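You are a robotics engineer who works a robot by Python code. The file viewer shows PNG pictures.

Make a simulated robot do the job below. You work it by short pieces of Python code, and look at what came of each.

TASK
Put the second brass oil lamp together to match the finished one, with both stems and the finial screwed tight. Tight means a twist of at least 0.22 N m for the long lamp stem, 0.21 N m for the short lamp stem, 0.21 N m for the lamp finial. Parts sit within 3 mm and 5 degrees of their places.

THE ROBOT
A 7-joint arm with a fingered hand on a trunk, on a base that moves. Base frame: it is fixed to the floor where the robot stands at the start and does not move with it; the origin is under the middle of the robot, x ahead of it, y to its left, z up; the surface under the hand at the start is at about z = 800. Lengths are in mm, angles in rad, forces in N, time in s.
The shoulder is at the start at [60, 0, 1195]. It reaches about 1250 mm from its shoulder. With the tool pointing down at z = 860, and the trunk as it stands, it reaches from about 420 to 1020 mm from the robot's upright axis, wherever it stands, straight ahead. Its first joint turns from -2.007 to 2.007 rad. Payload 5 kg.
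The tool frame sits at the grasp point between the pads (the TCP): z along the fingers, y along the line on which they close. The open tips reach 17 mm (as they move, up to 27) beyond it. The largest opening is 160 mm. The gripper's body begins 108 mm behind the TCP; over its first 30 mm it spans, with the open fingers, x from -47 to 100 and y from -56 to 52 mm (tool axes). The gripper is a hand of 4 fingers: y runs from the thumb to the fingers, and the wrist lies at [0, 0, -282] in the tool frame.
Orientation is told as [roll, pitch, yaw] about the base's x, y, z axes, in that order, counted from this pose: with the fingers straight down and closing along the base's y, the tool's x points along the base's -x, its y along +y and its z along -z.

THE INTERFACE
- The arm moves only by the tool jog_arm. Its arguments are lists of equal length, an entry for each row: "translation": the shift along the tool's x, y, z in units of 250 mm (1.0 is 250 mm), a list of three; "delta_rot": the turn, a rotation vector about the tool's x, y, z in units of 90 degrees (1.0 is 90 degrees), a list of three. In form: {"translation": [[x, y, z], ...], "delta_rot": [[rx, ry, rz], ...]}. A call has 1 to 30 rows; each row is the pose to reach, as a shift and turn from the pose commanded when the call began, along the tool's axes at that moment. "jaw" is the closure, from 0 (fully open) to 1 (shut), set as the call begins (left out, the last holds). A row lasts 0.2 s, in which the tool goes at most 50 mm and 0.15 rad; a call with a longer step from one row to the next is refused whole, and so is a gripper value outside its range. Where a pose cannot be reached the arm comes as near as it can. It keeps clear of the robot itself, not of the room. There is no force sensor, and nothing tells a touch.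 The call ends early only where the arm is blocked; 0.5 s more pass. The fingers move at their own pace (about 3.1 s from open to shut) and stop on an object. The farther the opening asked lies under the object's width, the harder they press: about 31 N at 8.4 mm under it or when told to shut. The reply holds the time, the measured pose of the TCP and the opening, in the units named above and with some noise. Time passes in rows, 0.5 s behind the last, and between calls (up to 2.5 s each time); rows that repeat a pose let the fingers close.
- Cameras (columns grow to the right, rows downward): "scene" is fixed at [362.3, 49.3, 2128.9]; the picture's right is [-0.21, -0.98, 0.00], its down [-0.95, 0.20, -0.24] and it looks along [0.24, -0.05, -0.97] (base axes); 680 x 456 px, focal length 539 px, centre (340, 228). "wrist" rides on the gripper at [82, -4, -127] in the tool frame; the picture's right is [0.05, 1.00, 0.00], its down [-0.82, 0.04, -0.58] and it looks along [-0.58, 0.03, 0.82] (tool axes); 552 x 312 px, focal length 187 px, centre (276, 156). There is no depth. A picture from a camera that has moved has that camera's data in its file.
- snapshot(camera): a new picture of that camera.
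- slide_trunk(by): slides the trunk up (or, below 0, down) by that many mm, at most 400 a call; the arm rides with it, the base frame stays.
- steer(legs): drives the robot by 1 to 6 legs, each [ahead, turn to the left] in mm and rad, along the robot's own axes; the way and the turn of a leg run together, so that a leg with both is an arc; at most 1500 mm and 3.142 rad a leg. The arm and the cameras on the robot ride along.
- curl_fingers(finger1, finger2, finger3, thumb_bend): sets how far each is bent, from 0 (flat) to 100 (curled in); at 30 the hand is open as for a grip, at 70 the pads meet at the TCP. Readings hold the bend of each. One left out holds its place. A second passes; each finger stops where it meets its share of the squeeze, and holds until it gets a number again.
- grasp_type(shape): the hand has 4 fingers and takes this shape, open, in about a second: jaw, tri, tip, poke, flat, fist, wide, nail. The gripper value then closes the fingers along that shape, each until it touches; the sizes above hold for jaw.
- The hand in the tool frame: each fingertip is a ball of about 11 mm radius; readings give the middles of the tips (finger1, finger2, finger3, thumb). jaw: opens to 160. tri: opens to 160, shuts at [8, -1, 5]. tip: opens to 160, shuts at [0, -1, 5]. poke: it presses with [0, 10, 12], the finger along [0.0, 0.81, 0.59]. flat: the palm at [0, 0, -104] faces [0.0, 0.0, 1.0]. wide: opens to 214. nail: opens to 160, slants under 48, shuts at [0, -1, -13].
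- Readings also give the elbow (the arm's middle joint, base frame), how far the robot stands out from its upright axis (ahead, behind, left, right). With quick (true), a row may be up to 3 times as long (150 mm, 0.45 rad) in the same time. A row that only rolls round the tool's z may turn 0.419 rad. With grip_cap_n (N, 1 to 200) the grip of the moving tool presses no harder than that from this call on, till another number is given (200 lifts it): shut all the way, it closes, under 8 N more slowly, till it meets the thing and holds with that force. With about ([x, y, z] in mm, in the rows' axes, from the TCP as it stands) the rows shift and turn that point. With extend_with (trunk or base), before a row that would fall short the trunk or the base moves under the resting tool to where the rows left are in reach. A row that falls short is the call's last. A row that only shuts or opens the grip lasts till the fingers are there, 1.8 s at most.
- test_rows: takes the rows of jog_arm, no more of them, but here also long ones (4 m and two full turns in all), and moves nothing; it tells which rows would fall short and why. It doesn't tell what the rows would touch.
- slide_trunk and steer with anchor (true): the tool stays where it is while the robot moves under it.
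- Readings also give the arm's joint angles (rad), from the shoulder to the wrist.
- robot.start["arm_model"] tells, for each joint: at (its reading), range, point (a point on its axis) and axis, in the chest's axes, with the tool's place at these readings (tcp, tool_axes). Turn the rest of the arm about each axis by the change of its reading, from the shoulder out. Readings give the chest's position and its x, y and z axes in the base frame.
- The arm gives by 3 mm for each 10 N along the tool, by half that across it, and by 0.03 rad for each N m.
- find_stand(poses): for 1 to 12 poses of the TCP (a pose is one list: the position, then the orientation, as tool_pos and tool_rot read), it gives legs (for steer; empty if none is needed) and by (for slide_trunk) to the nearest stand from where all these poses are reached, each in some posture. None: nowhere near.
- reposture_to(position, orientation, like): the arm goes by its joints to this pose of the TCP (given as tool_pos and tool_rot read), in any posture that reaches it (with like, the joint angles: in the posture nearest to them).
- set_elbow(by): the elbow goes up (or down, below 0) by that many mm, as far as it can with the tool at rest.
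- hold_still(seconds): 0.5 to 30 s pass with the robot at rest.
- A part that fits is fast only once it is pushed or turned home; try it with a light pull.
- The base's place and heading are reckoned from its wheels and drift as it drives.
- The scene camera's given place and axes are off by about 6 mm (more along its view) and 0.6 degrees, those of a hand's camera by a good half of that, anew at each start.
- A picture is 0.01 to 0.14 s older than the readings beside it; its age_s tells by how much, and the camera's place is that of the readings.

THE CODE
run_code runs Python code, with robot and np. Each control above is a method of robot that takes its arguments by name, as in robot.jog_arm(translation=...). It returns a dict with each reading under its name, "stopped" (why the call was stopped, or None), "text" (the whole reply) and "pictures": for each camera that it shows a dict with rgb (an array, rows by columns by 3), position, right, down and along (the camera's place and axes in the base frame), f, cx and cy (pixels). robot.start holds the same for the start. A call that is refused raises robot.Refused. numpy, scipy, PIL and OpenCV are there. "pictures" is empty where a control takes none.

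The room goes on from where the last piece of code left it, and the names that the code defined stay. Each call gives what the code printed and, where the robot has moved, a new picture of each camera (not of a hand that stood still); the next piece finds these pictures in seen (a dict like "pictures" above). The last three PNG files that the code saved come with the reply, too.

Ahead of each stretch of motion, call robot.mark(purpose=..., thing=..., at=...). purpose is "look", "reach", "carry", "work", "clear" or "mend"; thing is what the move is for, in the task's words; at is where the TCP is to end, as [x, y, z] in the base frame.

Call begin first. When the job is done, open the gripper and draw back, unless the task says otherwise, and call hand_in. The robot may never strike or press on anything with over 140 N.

Request:
begin()

```text
The code runs in /workdir/runs/start0.
clock: 0.0
tool_pos: [714.6, -134.3, 1117.1]
tool_rot: [0.0, -0.001, 0.001]
gripper_width: 160.1
shape: jaw
bend: [30.0, 30.0, 30.0, 30.0]
fingertips: [[29.9, 90.1, 7.1], [-0.6, 89.9, 7.3], [-30.4, 89.6, 6.9], [-0.3, -92.0, 4.0]]
joint angles: [0.421, 0.48, 0.29, 1.702, -0.159, 0.983, -1.646]
elbow: [310.1, -94.4, 1619.9]
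trunk travel left (down, up): [-550.0, 440.0]
robot x, y, heading: [0.5, 1.3, 0.003]
stands out: [769.0, 310.0, 350.0, 350.0]
chest position: [-0.5, -1.1, 1195.4]
chest axes: [[1.0, 0.0, -0.0001], [0.0, 1.0, 0.0], [0.0001, 0.0, 1.0]]
at 0 s; pictures: scene, wrist
```

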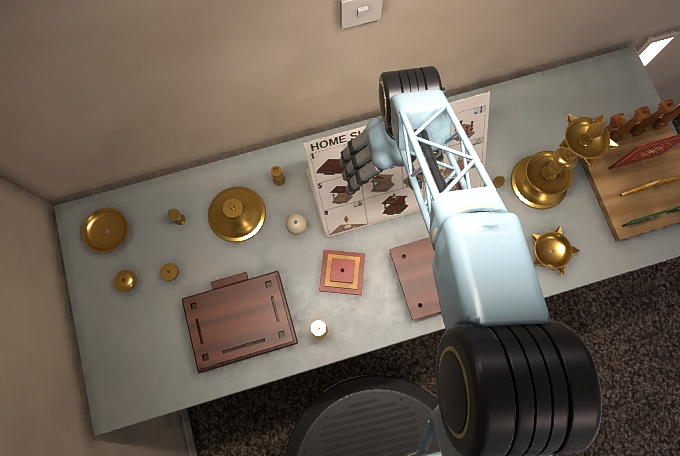

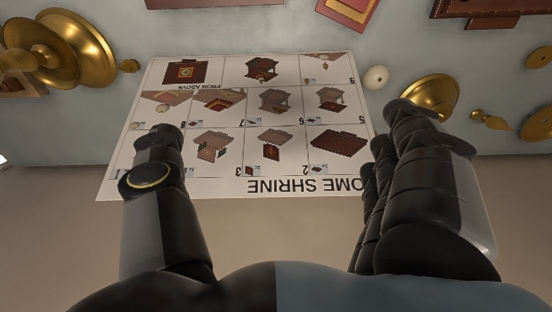

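```python
from PIL import Image
import json
print(robot.start.keys())
print(robot.start['arm_model'])
P=robot.start['pictures']
for k,v in P.items():
    print(k,{a:b for a,b in v.items() if a!='rgb'})
def crop(pic,box,s,name):
    im=Image.fromarray(np.asarray(pic['rgb']).astype(np.uint8)).crop(box)
    im=im.resize((im.width*s,im.height*s),Image.BICUBIC); im.save(name); return im
crop(P['scene'],(60,140,380,380),4,'a.png')
crop(P['scene'],(470,70,680,300),5,'b.png')
crop(P['wrist'],(0,0,552,200),3,'c.png')
```

```text
dict_keys(['stopped', 'text', 'clock', 'tool_pos', 'tool_rot', 'gripper_width', 'shape', 'bend', 'fingertips', 'joint angles', 'elbow', 'trunk travel left (down, up)', 'robot x, y, heading', 'stands out', 'chest position', 'chest axes', 'pictures', 'arm_model'])
{'at': [0.42132, 0.47962, 0.28938, 1.70239, -0.15935, 0.98262, -1.64515], 'range': [[-1.95477, 1.95477], [-0.31416, 2.70526], [-2.56563, 2.56563], [0.03491, 2.56563], [-2.86234, 2.86234], [-2.00713, 2.00713], [-3.00197, 3.00197]], 'point': [[59.9, 0.0, -99.9], [59.9, 0.0, 0.1], [122.9, -28.3, 132.9], [308.6, -98.0, 423.9], [454.1, -115.7, 377.6], [714.1, -135.1, 203.8], [714.1, -135.1, 133.8]], 'axis': [[0.0001, 0.0, -1.0], [0.409, 0.9125, 0.0], [0.421, -0.1887, 0.8872], [0.161, 0.9781, 0.1317], [0.8297, -0.0619, -0.5547], [0.0742, 0.9972, -0.0004], [0.0001, -0.0004, -1.0]], 'slides': [False, False, False, False, False, False, False], 'tcp': [714.1, -135.2, -78.0], 'tool_axes': [[-1.0, -0.0001, -0.0001], [-0.0001, 1.0, -0.0004], [0.0001, -0.0004, -1.0]]}
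scene {'position': array([ 362.3,   49.3, 2128.9]), 'right': array([-0.2069, -0.9784,  0.    ]), 'down': array([-0.9494,  0.2008, -0.2413]), 'along': array([ 0.2361, -0.0499, -0.9704]), 'f': 538.7, 'cx': 340.0, 'cy': 228.0, 'age_s': 0.091}
wrist {'position': array([ 633.9, -139.6, 1244.4]), 'right': array([-5.140e-02,  9.987e-01,  1.000e-04]), 'down': array([0.8157, 0.0419, 0.5769]), 'along': array([ 0.576 ,  0.0298, -0.8168]), 'f': 186.9, 'cx': 276.0, 'cy': 156.0, 'age_s': 0.091}
at 0 s; pictures: a.png, b.png, c.png
```

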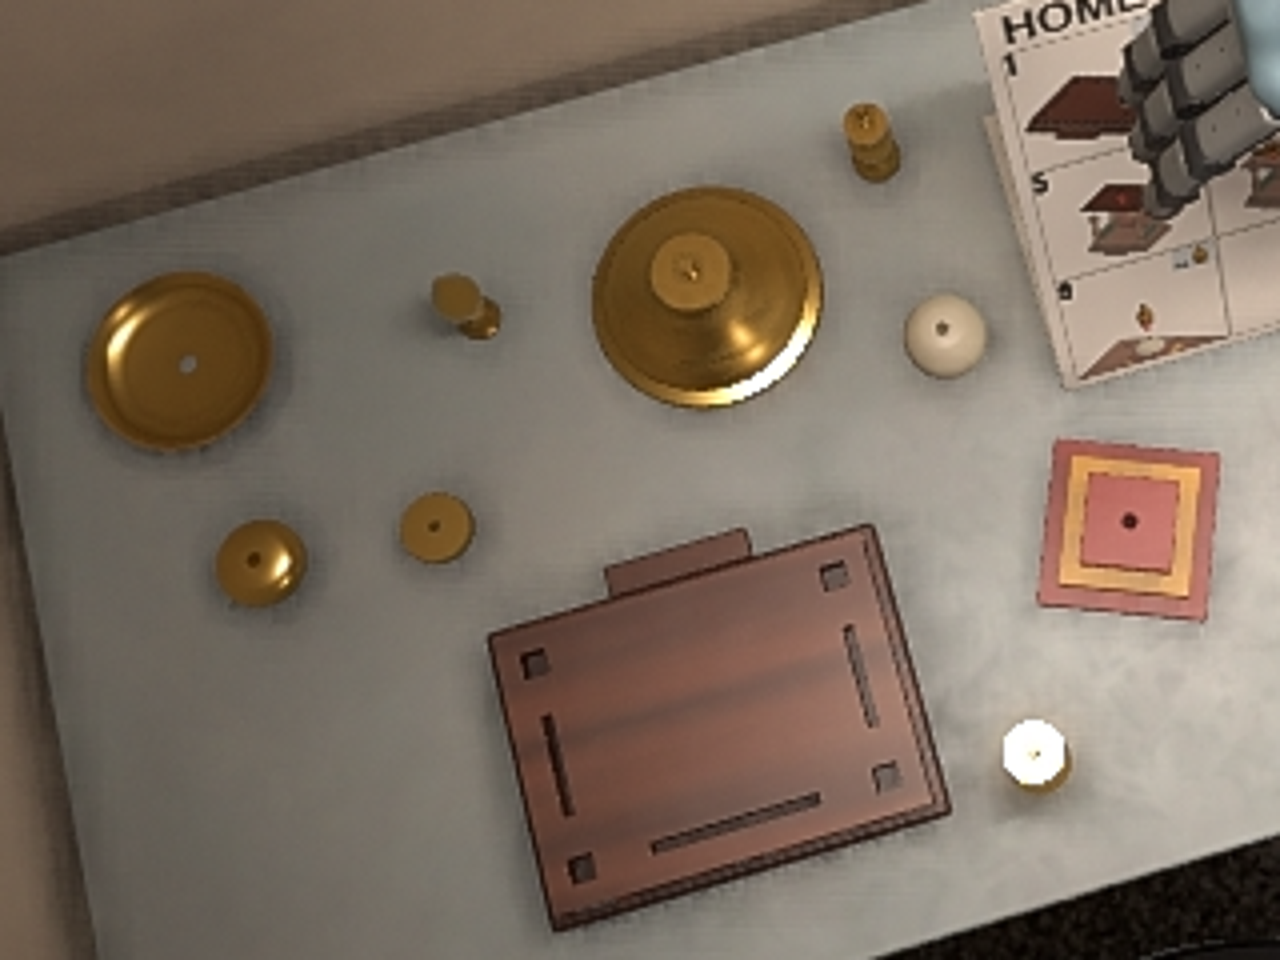

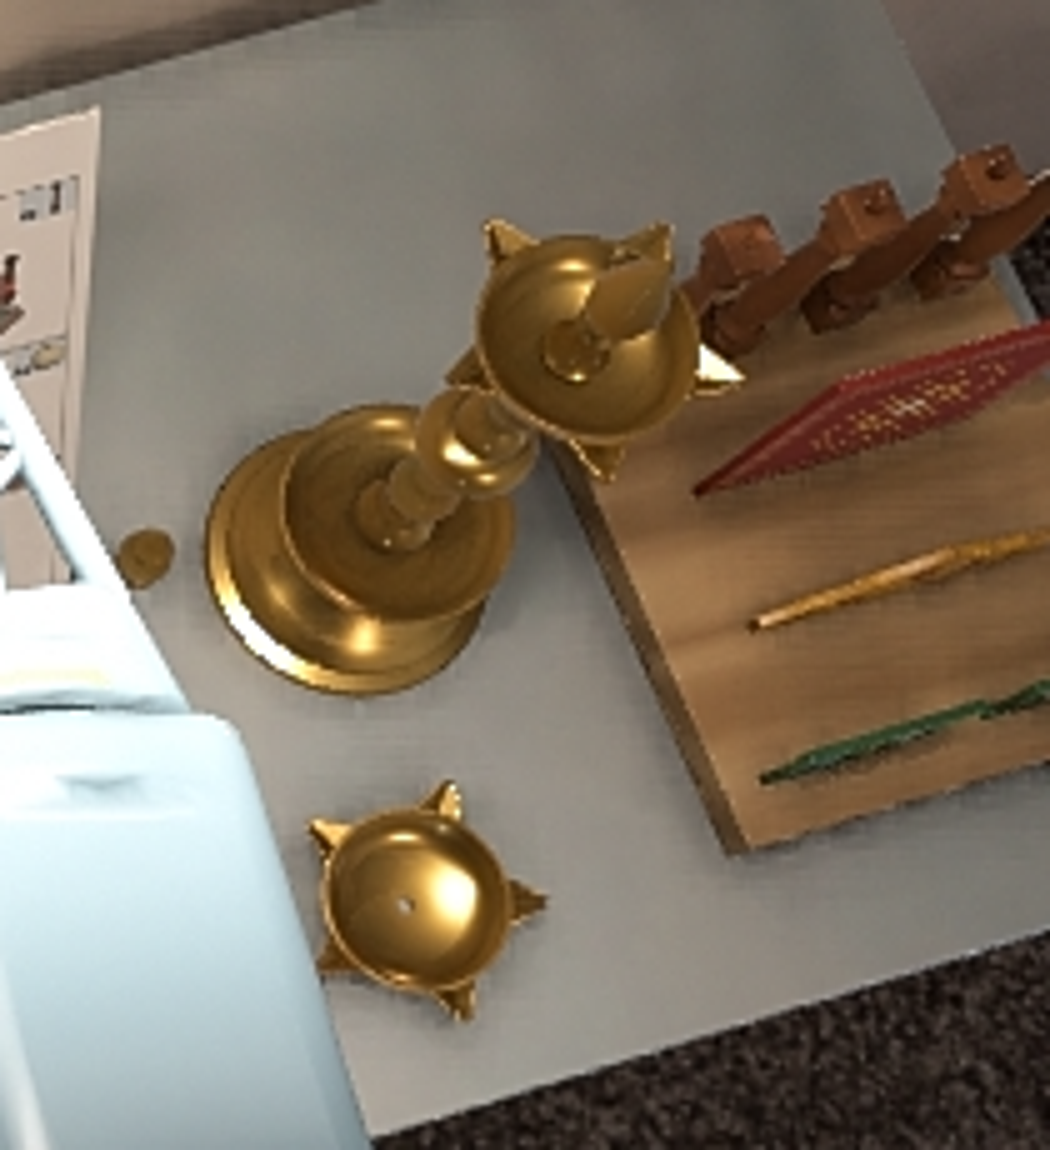

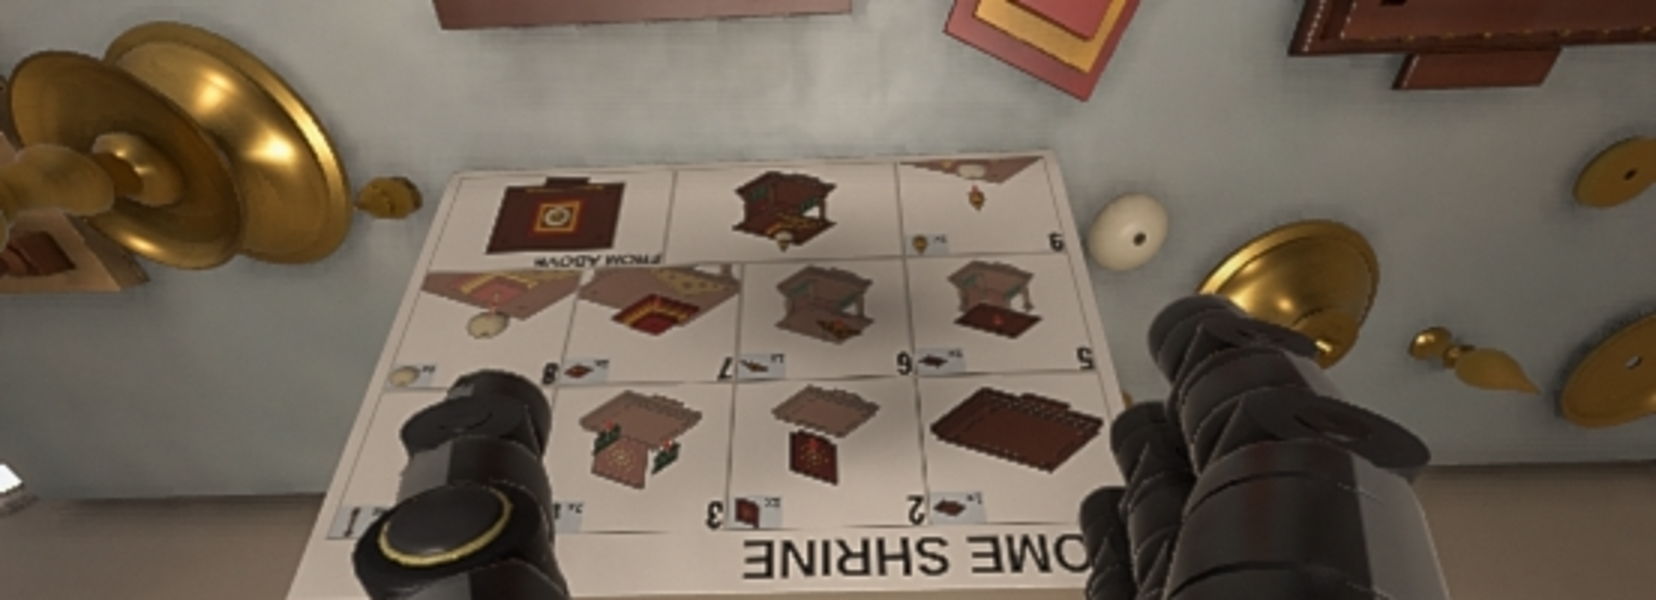

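```python
import numpy as np, cv2
from scipy.spatial.transform import Rotation as Rot
np.set_printoptions(precision=1,suppress=True)
def ray(pic,u,v):
    d=np.array(pic['along'])+(u-pic['cx'])/pic['f']*np.array(pic['right'])+(v-pic['cy'])/pic['f']*np.array(pic['down'])
    return d/np.linalg.norm(d)
def onz(pic,u,v,z):
    d=ray(pic,u,v); p=np.array(pic['position']); return p+d*(z-p[2])/d[2]
def proj(pic,X):
    d=np.asarray(X,float)-np.array(pic['position'])
    z=d@np.array(pic['along'])
    return np.stack([pic['cx']+pic['f']*(d@np.array(pic['right']))/z, pic['cy']+pic['f']*(d@np.array(pic['down']))/z],-1)
def avg(cam,n=8):
    ims=[];ps=[]
    for i in range(n):
        r=robot.snapshot(camera=cam); p=r['pictures'][cam]; ims.append(p['rgb'].astype(float)); ps.append(p)
    q=dict(p); q['rgb']=np.mean(ims,0)
    for k in ('position','right','down','along'): q[k]=np.mean([x[k] for x in ps],0)
    q['read']={k:v for k,v in r.items() if k not in('pictures',)}
    return q
S0=avg('scene',8); W0=avg('wrist',8)
print(S0['read'])
def crop(pic,box,s,name=None,gam=1.0):
    a=np.asarray(pic['rgb']).astype(float)
    a=(np.clip(a/255,0,1)**gam*255).astype(np.uint8)
    im=Image.fromarray(a).crop(box)
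    im=im.resize((im.width*s,im.height*s),Image.LANCZOS)
    if name: im.save(name)
    return im
crop(S0,(490,100,630,230),8,'a.png',0.75)
crop(W0,(0,0,150,120),8,'b.png',0.7)
crop(S0,(70,150,320,305),6,'c.png',0.75)
for n,(u,v) in dict(base=(237,214),dish=(105,230),ball=(125,281),disc=(169,272),fin=(180,220),stemA=(279,181),stemB=(320,331),bowl=(552,251),lamp=(540,180),sfin=(499,182),dome=(296,224)).items():
    print(n,onz(S0,u,v,800))
```

```text
{'stopped': None, 'text': 'taken', 'taken': ''}
base [776.3 231.2 800. ]
dish [804. 566. 800.]
ball [663.4 531.  800. ]
disc [663.3 421.2 800. ]
fin [790.7 376.  800. ]
stemA [841.5 110.  800. ]
stemB [443.7  81.7 800. ]
bowl [ 517.  -528.4  800. ]
lamp [ 703.8 -554.4  800. ]
sfin [ 720.6 -448.6  800. ]
dome [719.1  88.4 800. ]
at 0 s; pictures: a.png, b.png, c.png
```

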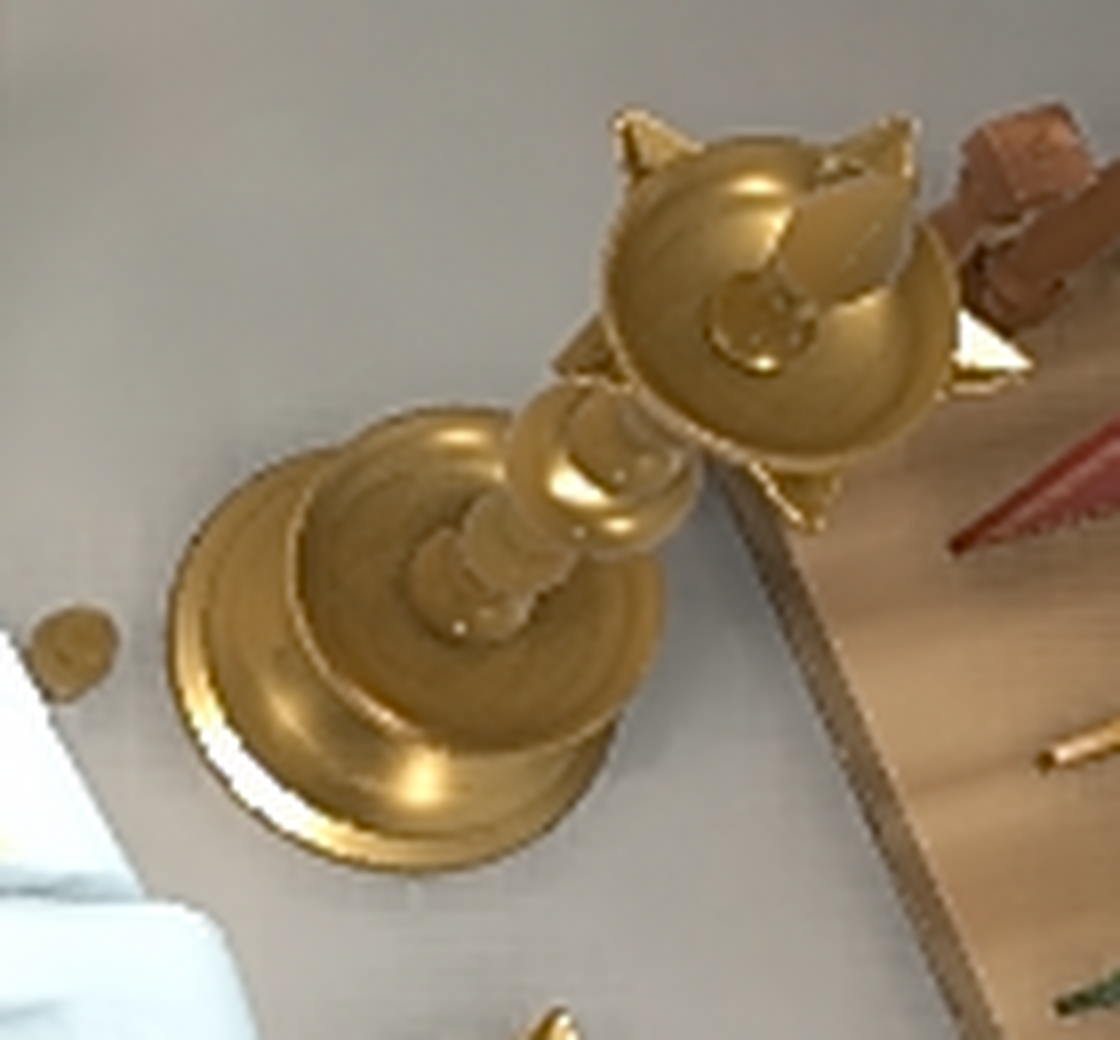

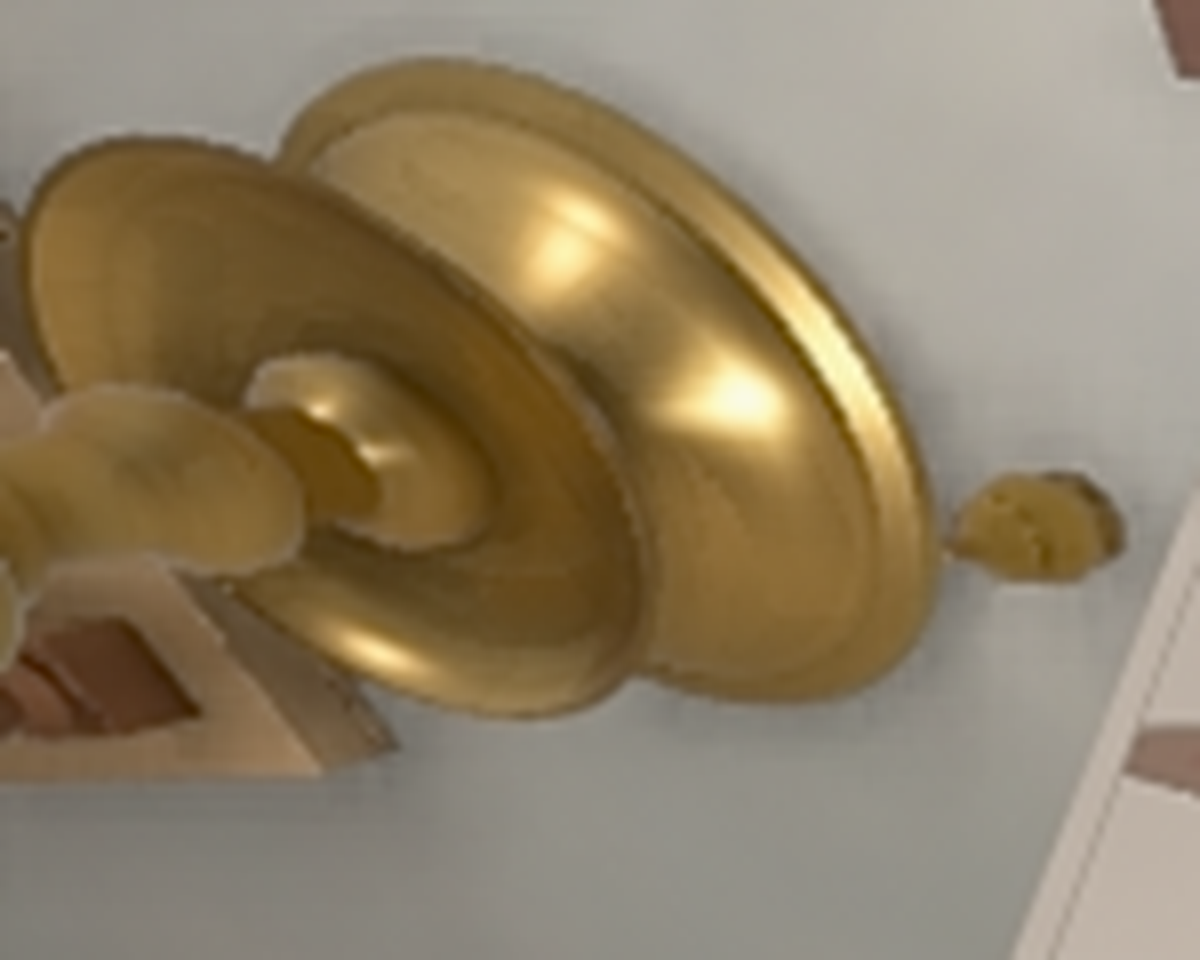

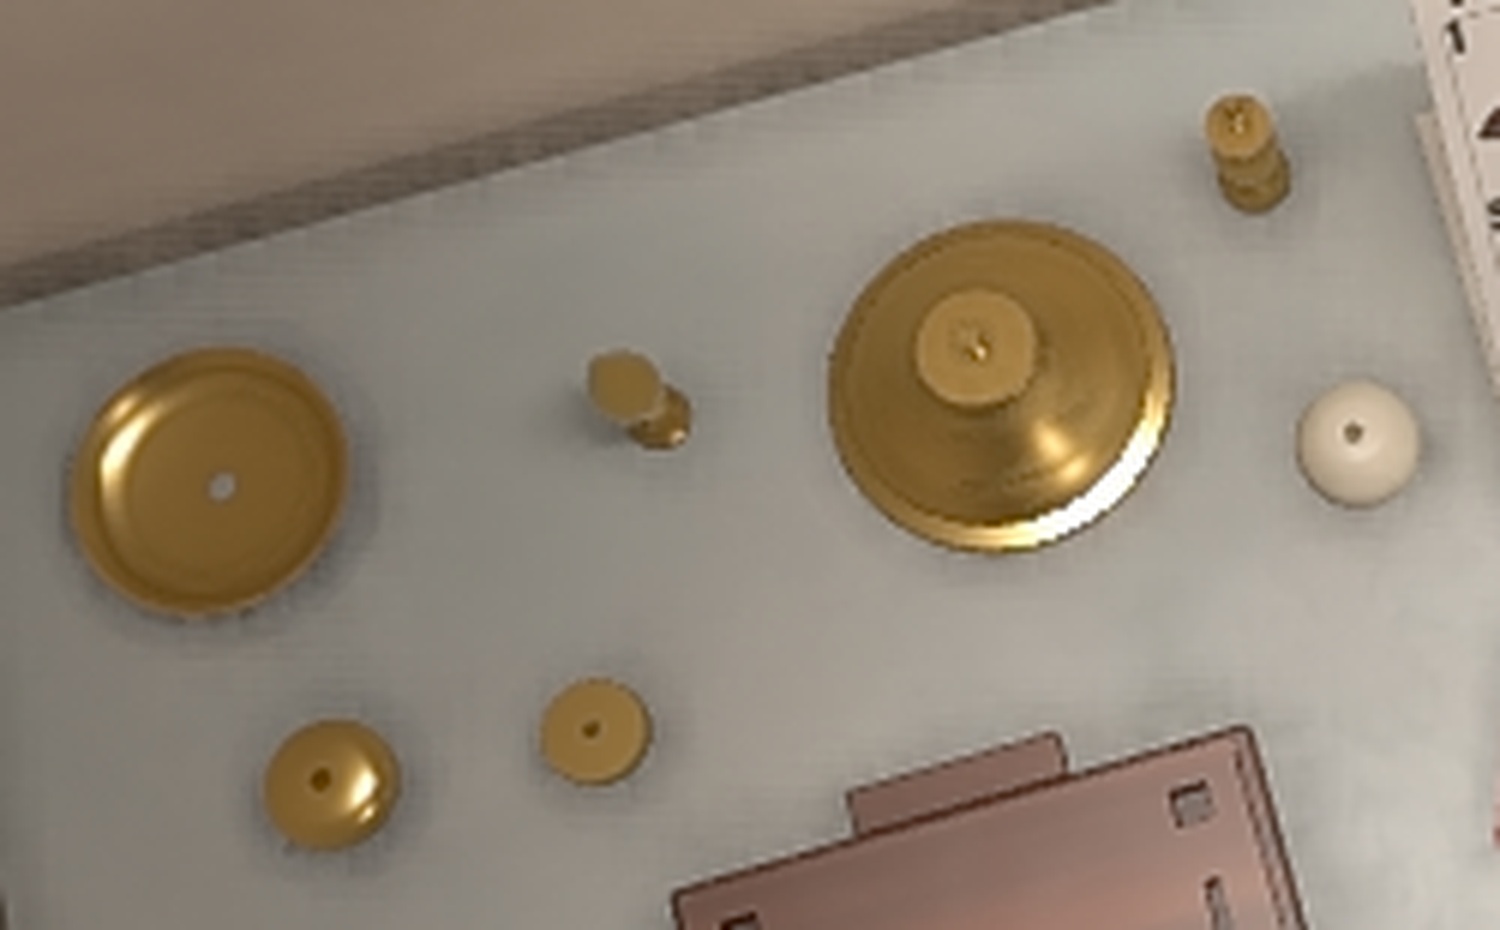

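```python
def hgt(pic,u,v,xy):
    d=ray(pic,u,v); p=np.array(pic['position'])
    t=((np.array(xy)-p[:2])@d[:2])/(d[:2]@d[:2]); X=p+t*d
    return X
def tri(obs):
    A=np.zeros((3,3));b=np.zeros(3)
    for pic,u,v in obs:
        d=ray(pic,u,v);M=np.eye(3)-np.outer(d,d);A+=M;b+=M@np.array(pic['position'])
    X=np.linalg.solve(A,b)
    return X,[np.round(proj(pic,X)-(u,v),1).tolist() for pic,u,v in obs]
L=onz(S0,540,180.7,805)[:2];print(L)
for n,(u,v) in dict(dish=(549.3,172),ball=(564.8,157.7),bowl=(587.2,137.4),finfoot=(584.6,139.6),tip=(602.6,122)).items(): print(n,hgt(S0,u,v,L))
for n,(u,v) in dict(FL=(94,434),BL=(55,205),BR=(635,46),Fr=(680,260),Fm=(190,408)).items(): print(n,onz(S0,u,v,800))
# triangulate shared points
print('dome hole',tri([(S0,70+1353/6-.5,150+432/6-.5),(W0,1138/3-.5,239/3-.5)]))
print('disc hole',tri([(S0,70+590/6-.5,150+729/6-.5),(W0,1631/3-.5,175/3-.5)]))
print('dish hole',tri([(S0,70+221/6-.5,150+487/6-.5),(W0,1634/3-.5,362/3-.5)]))
print('fin tip',tri([(S0,70+603/6-.5,150+358/6-.5),(W0,1540/3-.5,393/3-.5)]))
print('sheet near left',tri([(S0,60+1065/4-.5,140+388/4-.5),(W0,1053/3-.5,151/3-.5)]))
print('sheet far right',tri([(S0,470+100/5-.5,70+107/5-.5),(W0,95,201)]))
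print('roof corner',tri([(S0,60+1057/4-.5,140+440/4-.5),(W0,1088/3-.5,100/3-.5)]))
crop(S0,(280,230,460,400),6,'a.png',0.9)
crop(W0,(400,30,552,160),8,'b.png',0.7)
crop(S0,(0,0,680,456),2,'c.png',0.7)
```

```text
[ 700.7 -551.5]
dish [ 701.2 -551.3  869.8]
ball [ 701.5 -551.1  965.1]
bowl [ 701.4 -551.1 1080.7]
finfoot [ 701.6 -551.  1068.8]
tip [ 703.2 -550.1 1152.1]
FL [321.7 641.6 800. ]
BL [896.7 684.8 800. ]
BR [1025.4 -927.7  800. ]
Fr [ 428.6 -835.3  800. ]
Fm [332.6 415.5 800. ]
dome hole (array([721. ,  89.1, 815.9]), [[0.1, 0.3], [-0.0, 0.3]])
disc hole (array([663.8, 421.5, 807.1]), [[0.1, 0.4], [-0.1, 0.5]])
dish hole (array([802.1, 564.4, 795.9]), [[0.0, 0.3], [-0.1, 0.3]])
fin tip (array([793.5, 374.2, 887.8]), [[-0.0, 0.2], [-0.1, 0.2]])
sheet near left (array([671.5,  20.2, 793.6]), [[0.3, 0.5], [0.1, 0.7]])
sheet far right (array([ 854.9, -388. , 1062.6]), [[0.2, 0.1], [0.3, 0.2]])
roof corner (array([639.5,  32.5, 799.4]), [[0.0, 0.0], [0.0, 0.1]])
at 0 s; pictures: a.png, b.png, c.png
```

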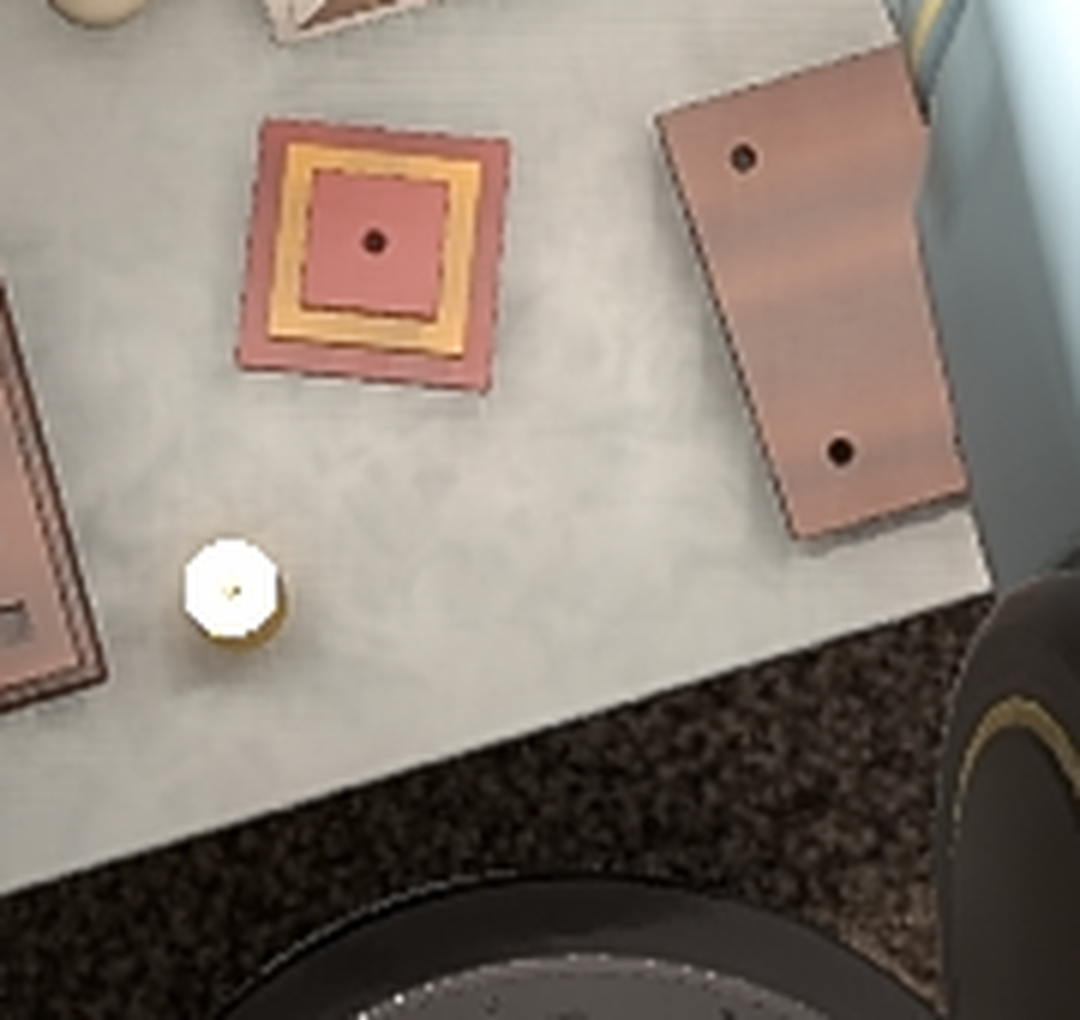

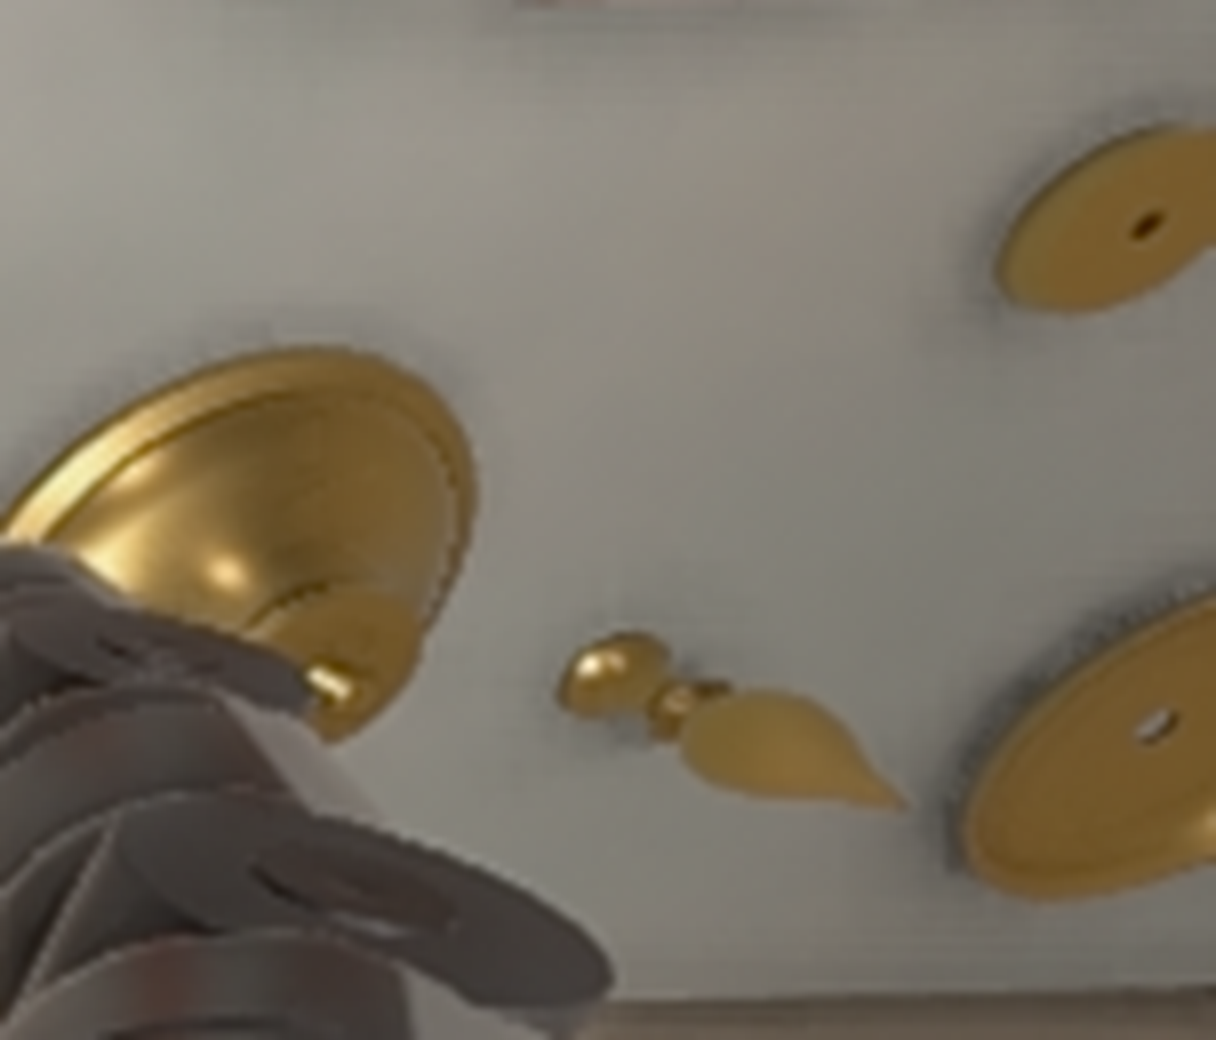

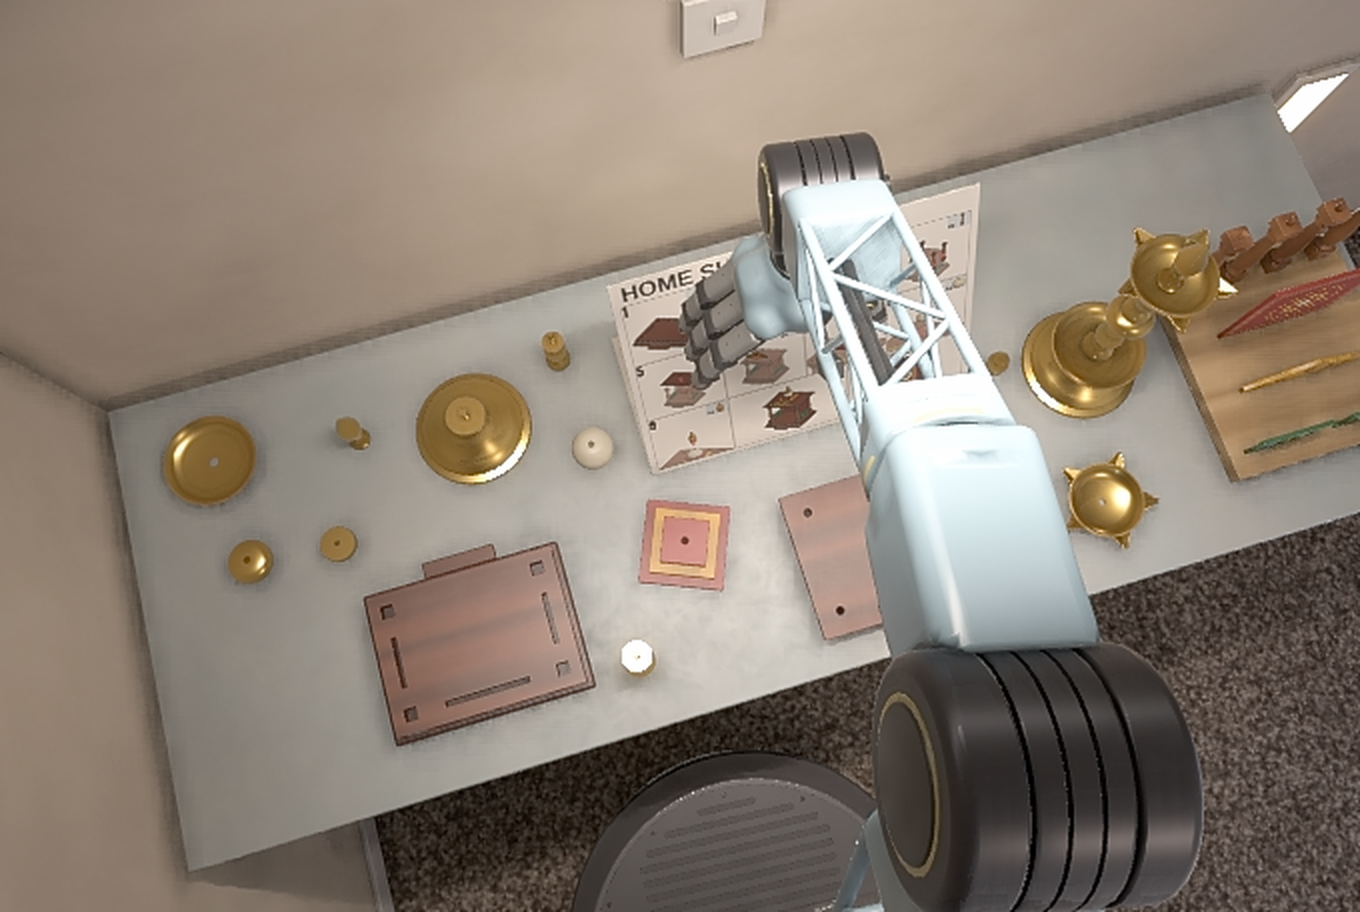

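```python
from scipy.spatial.transform import Slerp
from scipy.interpolate import CubicSpline, PchipInterpolator
R0=np.diag([-1.,1,-1])
def Rrpy(r): return Rot.from_euler('xyz',r).as_matrix()@R0
def rpy(R): return Rot.from_matrix(R@R0.T).as_euler('xyz')
def RY(yaw,tilt=0.):  # tilt>0: fingers swing toward the way the camera looks
    return Rot.from_euler('z',yaw).as_matrix()@Rot.from_euler('y',-tilt).as_matrix()@R0
CAM_P=np.array([82.,-4,-127])
# noise of camera data at rest
ps=np.array([np.r_[(p:=robot.snapshot(camera='wrist')['pictures']['wrist'])['position'],p['along']*1000] for i in range(6)]);print(ps)
st=robot.start
cmd={'p':np.array([714.3,-134.8,1117.2]),'R':RY(0.)}
LOG=[]
def rows_of(poses,p0=None,Rr=None):
    p0=cmd['p'] if p0 is None else p0; Rr=cmd['R'] if Rr is None else Rr
    T=[(Rr.T@(p-p0)/250).tolist() for p,R in poses]
    D=[(Rot.from_matrix(Rr.T@R).as_rotvec()/(np.pi/2)).tolist() for p,R in poses]
    return T,D
def path(wps,v=45.,w=0.135,start=None,ease=True,nmin=1):
    """wps: (x,y,z,yaw,tilt) waypoints; smooth pchip through them"""
    W=np.array([cur if start is None else start]+[list(x)+[0.]*(5-len(x)) for x in wps],float)
    seg=np.maximum(np.linalg.norm(np.diff(W[:,:3],axis=0),axis=1)/v,np.linalg.norm(np.diff(W[:,3:],axis=0),axis=1)/w)
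    s=np.r_[0,np.cumsum(np.maximum(seg,1e-3))]
    f=PchipInterpolator(s,W) if len(W)>2 else (lambda t: W[0]+np.outer(t/s[-1],W[1]-W[0]))
    t=np.linspace(0,s[-1],2000);Q=f(t)
    ds=np.maximum(np.linalg.norm(np.diff(Q[:,:3],axis=0),axis=1)/v,np.linalg.norm(np.diff(Q[:,3:],axis=0),axis=1)/w)
    c=np.r_[0,np.cumsum(ds)];Ltot=c[-1]
    n=max(nmin,int(np.ceil(Ltot)))
    if ease and Ltot>2.5:
        n=max(nmin,int(np.ceil(Ltot+1.3)));wt=np.ones(n);wt[0]=.55;wt[-1]=.4;wt[-2]=.8
    else: wt=np.ones(n)
    u=np.cumsum(wt)/wt.sum()*Ltot
    out=f(np.interp(u,c,t)); out[-1]=W[-1]
    return out
cur=[714.3,-134.8,1117.2,0.,0.]
def poses_of(Q): return [(np.array(q[:3]),RY(q[3],q[4])) for q in Q]
def test(Q):
    T,D=rows_of(poses_of(Q)); r=robot.test_rows(translation=T,delta_rot=D); return r['text']
def show(r):
    print('t',r['clock'],'pos',r['tool_pos'],'rot',r['tool_rot'],'w',r['gripper_width'],'stopped',r['stopped'])
    print(' cmd',np.round(cur,3).tolist(),'q',r['joint angles'],'elbow',r['elbow'],'chest',r['chest position'])
    print(' bend',r['bend'],'tips',r['fingertips'])
def run(Q,quiet=False,**kw):
    global cur,last
    Q=[list(q) for q in Q]
    for i in range(0,len(Q),30):
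        q=Q[i:i+30];ps=poses_of(q);T,D=rows_of(ps)
        r=robot.jog_arm(translation=T,delta_rot=D,**kw);last=r
        cmd['p'],cmd['R']=ps[-1];cur=list(q[-1])
        LOG.append((list(cur),{k:v for k,v in r.items() if k!='pictures'}))
        if r['stopped']:
            print('STOPPED',r['text']);break
    if not quiet: show(r)
    return r
yaw=np.arctan2(-551+275,701-480);tilt=np.radians(52)
R=RY(yaw,tilt);tcp=np.array([480,-275,955])-R@CAM_P;print(yaw,tcp,R)
Qlook=path([(620,-260,1040,yaw*.5,tilt*.4),(*tcp,yaw,tilt)]);print(np.round(Qlook,2));print(test(Qlook))
```

```text
[[ 633.9 -139.6 1244.4  576.    29.8 -816.8]
 [ 633.9 -139.6 1244.4  576.    29.8 -816.8]
 [ 633.9 -139.6 1244.4  576.    29.8 -816.8]
 [ 633.9 -139.6 1244.4  576.    29.8 -816.8]
 [ 633.9 -139.6 1244.4  576.    29.8 -816.8]
 [ 633.9 -139.6 1244.4  576.    29.8 -816.8]]
-0.8956136884869941 [ 577.2 -390.   941.4] [[-0.4  0.8  0.5]
 [ 0.5  0.6 -0.6]
 [-0.8  0.  -0.6]]
[[ 699.5 -151.3 1107.8   -0.1    0. ]
 [ 673.9 -180.7 1090.5   -0.2    0.1]
 [ 651.1 -209.4 1073.    -0.3    0.2]
 [ 632.  -237.3 1055.1   -0.4    0.3]
 [ 618.  -264.4 1037.    -0.5    0.4]
 [ 606.3 -290.6 1018.7   -0.6    0.5]
 [ 595.7 -315.8 1000.4   -0.6    0.6]
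 [ 586.9 -340.1  982.    -0.7    0.7]
 [ 580.5 -363.4  963.6   -0.8    0.8]
 [ 577.8 -381.3  948.8   -0.9    0.9]
 [ 577.2 -390.   941.4   -0.9    0.9]]
every row is in reach
fingertips at the last pose, as now bent (base frame): [[639.0, -324.0, 913.0], [651.0, -339.0, 937.0], [662.0, -353.0, 961.0], [507.0, -450.0, 939.0]]
at 0 s; pictures: scene, wrist
```

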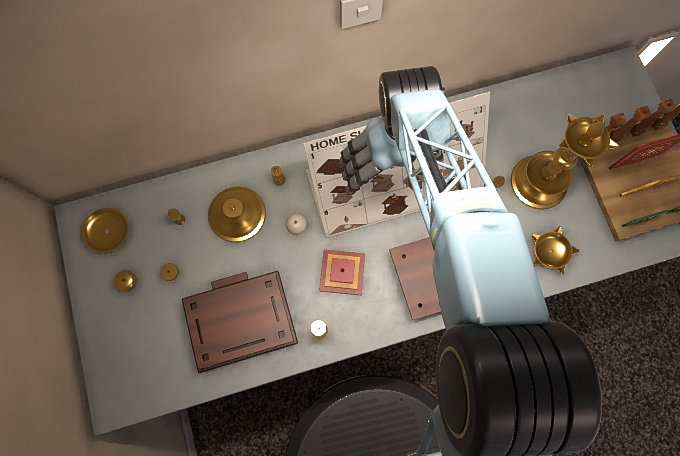

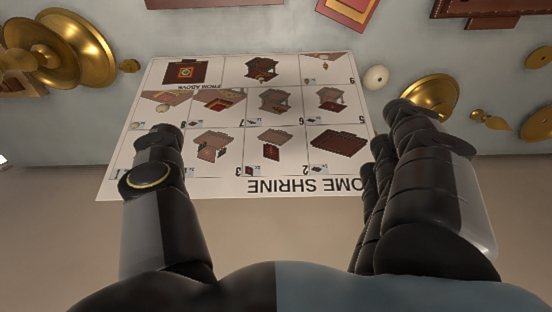

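```python
robot.mark(purpose="look",thing="the finished brass oil lamp",at=tcp.tolist())
r=run(Qlook)
W1=avg('wrist',8);S1=avg('scene',8)
print({k:W1[k] for k in('position','right','down','along')})
im=crop(W1,(176,30,376,290),5,None,0.7).rotate(180);im.save('a.png')
```

```text
t 2.7 pos [577.0, -390.4, 944.4] rot [-0.005, -0.904, -0.888] w 160.1 stopped None
 cmd [577.229, -390.027, 941.428, -0.896, 0.908] q [0.122, 0.7, -0.443, 2.37, 0.218, -0.7, -1.258] elbow [406.9, -63.7, 1551.0] chest [-0.1, -0.5, 1196.4]
 bend [30.0, 30.0, 30.0, 30.0] tips [[30.5, 89.4, 6.2], [0.1, 90.3, 5.7], [-30.0, 89.9, 6.2], [-0.3, -92.0, 4.0]]
{'position': array([ 479.8, -276.7,  958.6]), 'right': array([ 0.8,  0.7, -0. ]), 'down': array([ 0.1, -0. ,  1. ]), 'along': array([ 0.6, -0.8, -0.1])}
at 3 s; pictures: scene, wrist, a.png
```

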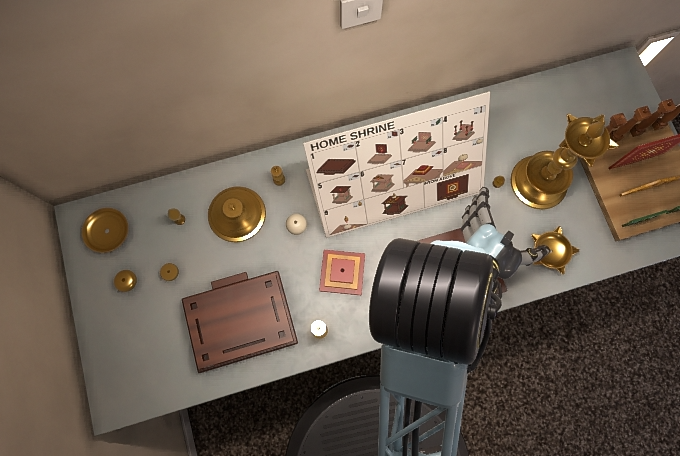

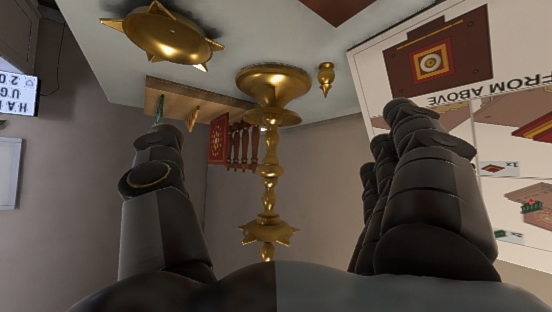

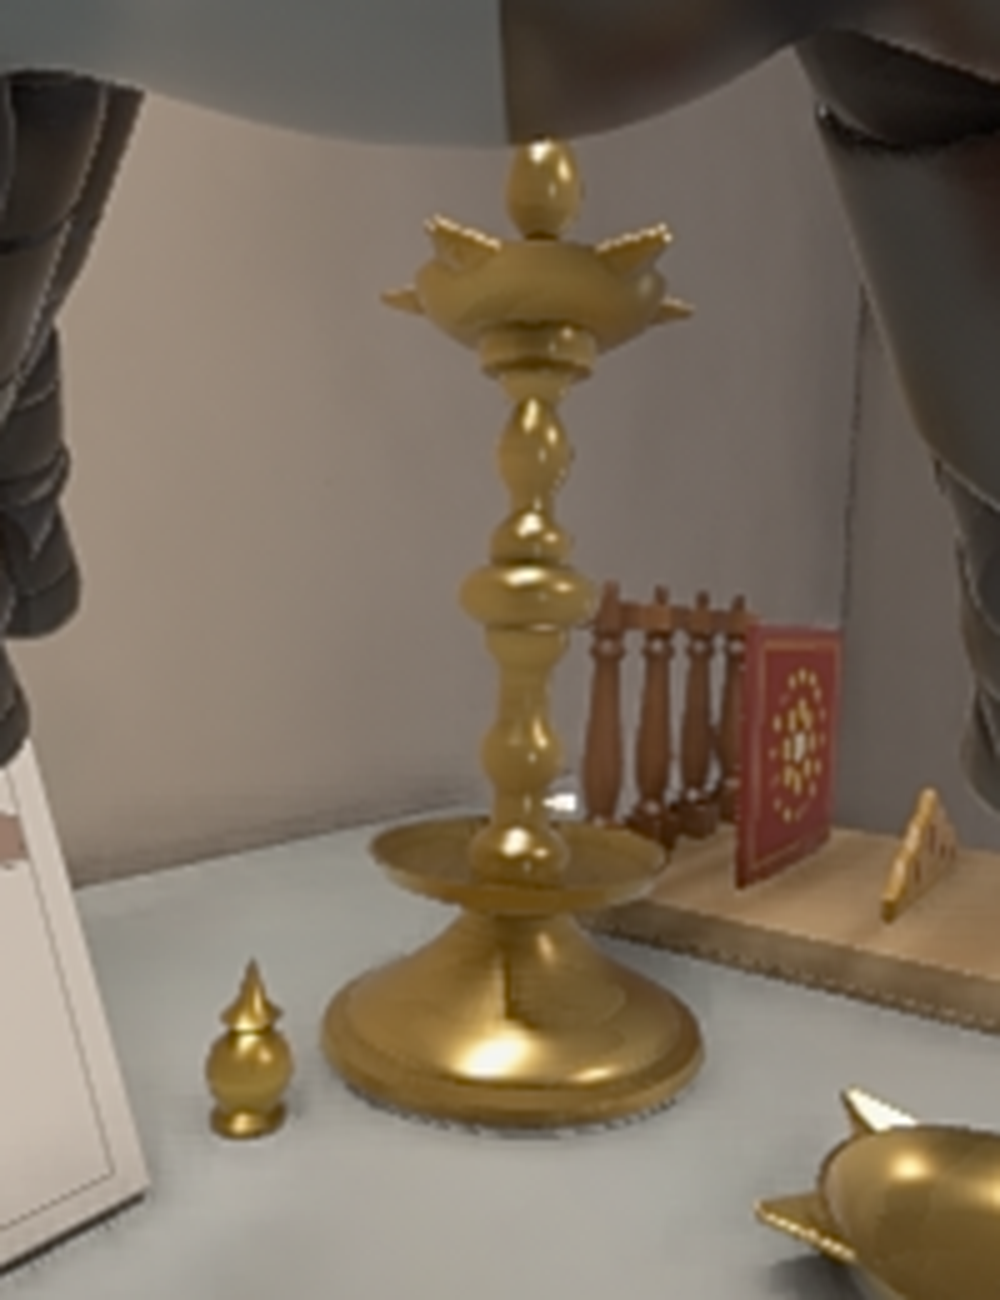

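```python
from PIL import ImageDraw
def sample(pic,X,gam=0.7):
    uv=proj(pic,X).astype(np.float32)
    a=cv2.remap(np.asarray(pic['rgb']).astype(np.float32),uv[...,0],uv[...,1],cv2.INTER_CUBIC)
    return (np.clip(a/255,0,1)**gam*255).astype(np.uint8)
def side(pic,xy,z0,z1,hw,s=4,gam=0.7,grid=10):
    h=np.array(xy)-np.array(pic['position'])[:2];h/=np.linalg.norm(h);rt=np.array([h[1],-h[0]])
    a=np.arange(-hw*s,hw*s+1)/s;z=z1-np.arange(0,(z1-z0)*s+1)/s
    A,Z=np.meshgrid(a,z);X=np.stack([xy[0]+A*rt[0],xy[1]+A*rt[1],Z],-1)
    im=Image.fromarray(sample(pic,X,gam));d=ImageDraw.Draw(im)
    for zz in range(int(np.ceil(z0/grid)*grid),int(z1)+1,grid):
        d.line([(0,(z1-zz)*s),(14,(z1-zz)*s)],fill=(0,255,255));d.text((16,(z1-zz)*s-5),str(zz),fill=(0,255,255))
        d.line([(hw*s-3,(z1-zz)*s),(hw*s+3,(z1-zz)*s)],fill=(0,255,255))
    for aa in range(-int(hw//grid)*grid,int(hw)+1,grid):
        d.line([((aa+hw)*s,0),((aa+hw)*s,10)],fill=(0,255,255));d.text(((aa+hw)*s-6,12),str(aa),fill=(0,255,255))
    return im
def top(pic,xy,z,hw,s=6,gam=0.7,grid=10,circ=()):
    a=np.arange(-hw*s,hw*s+1)/s;B,A=np.meshgrid(a,a)  # up=+x, left=+y
    X=np.stack([xy[0]-A,xy[1]-B,np.full_like(A,z)],-1)
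    im=Image.fromarray(sample(pic,X,gam));d=ImageDraw.Draw(im)
    for k in range(-int(hw//grid)*grid,int(hw)+1,grid):
        d.line([(0,(hw-k)*s),(10,(hw-k)*s)],fill=(0,255,255));d.text((12,(hw-k)*s-5),'%.0f'%(xy[0]+k),fill=(0,255,255))
        d.line([((hw-k)*s,0),((hw-k)*s,10)],fill=(0,255,255));d.text(((hw-k)*s-8,12),'%.0f'%(xy[1]+k),fill=(0,255,255))
    d.line([(hw*s-5,hw*s),(hw*s+5,hw*s)],fill=(255,0,0));d.line([(hw*s,hw*s-5),(hw*s,hw*s+5)],fill=(255,0,0))
    for r_ in circ:
        for t in np.arange(0,6.28,0.1): d.point(((hw+r_*np.cos(t))*s,(hw+r_*np.sin(t))*s),fill=(255,0,0));d.point(((hw+r_*np.cos(t))*s+1,(hw+r_*np.sin(t))*s),fill=(255,0,0))
    return im
def hcat(ims,name):
    W_=sum(i.width for i in ims);H=max(i.height for i in ims);o=Image.new('RGB',(W_,H));x=0
    for i in ims:o.paste(i,(x,0));x+=i.width
    o.save(name);return o
hcat([side(W1,(697,-556),780,960,85,6),side(W1,(697,-556),950,1130,75,6)],'a.png')
crop(W1,(90,0,240,90),8,None,0.7).rotate(180).save('b.png')
crop(S1,(520,220,590,285),14,'c.png',0.8)
```

```text
at 3 s; pictures: a.png, b.png, c.png
```

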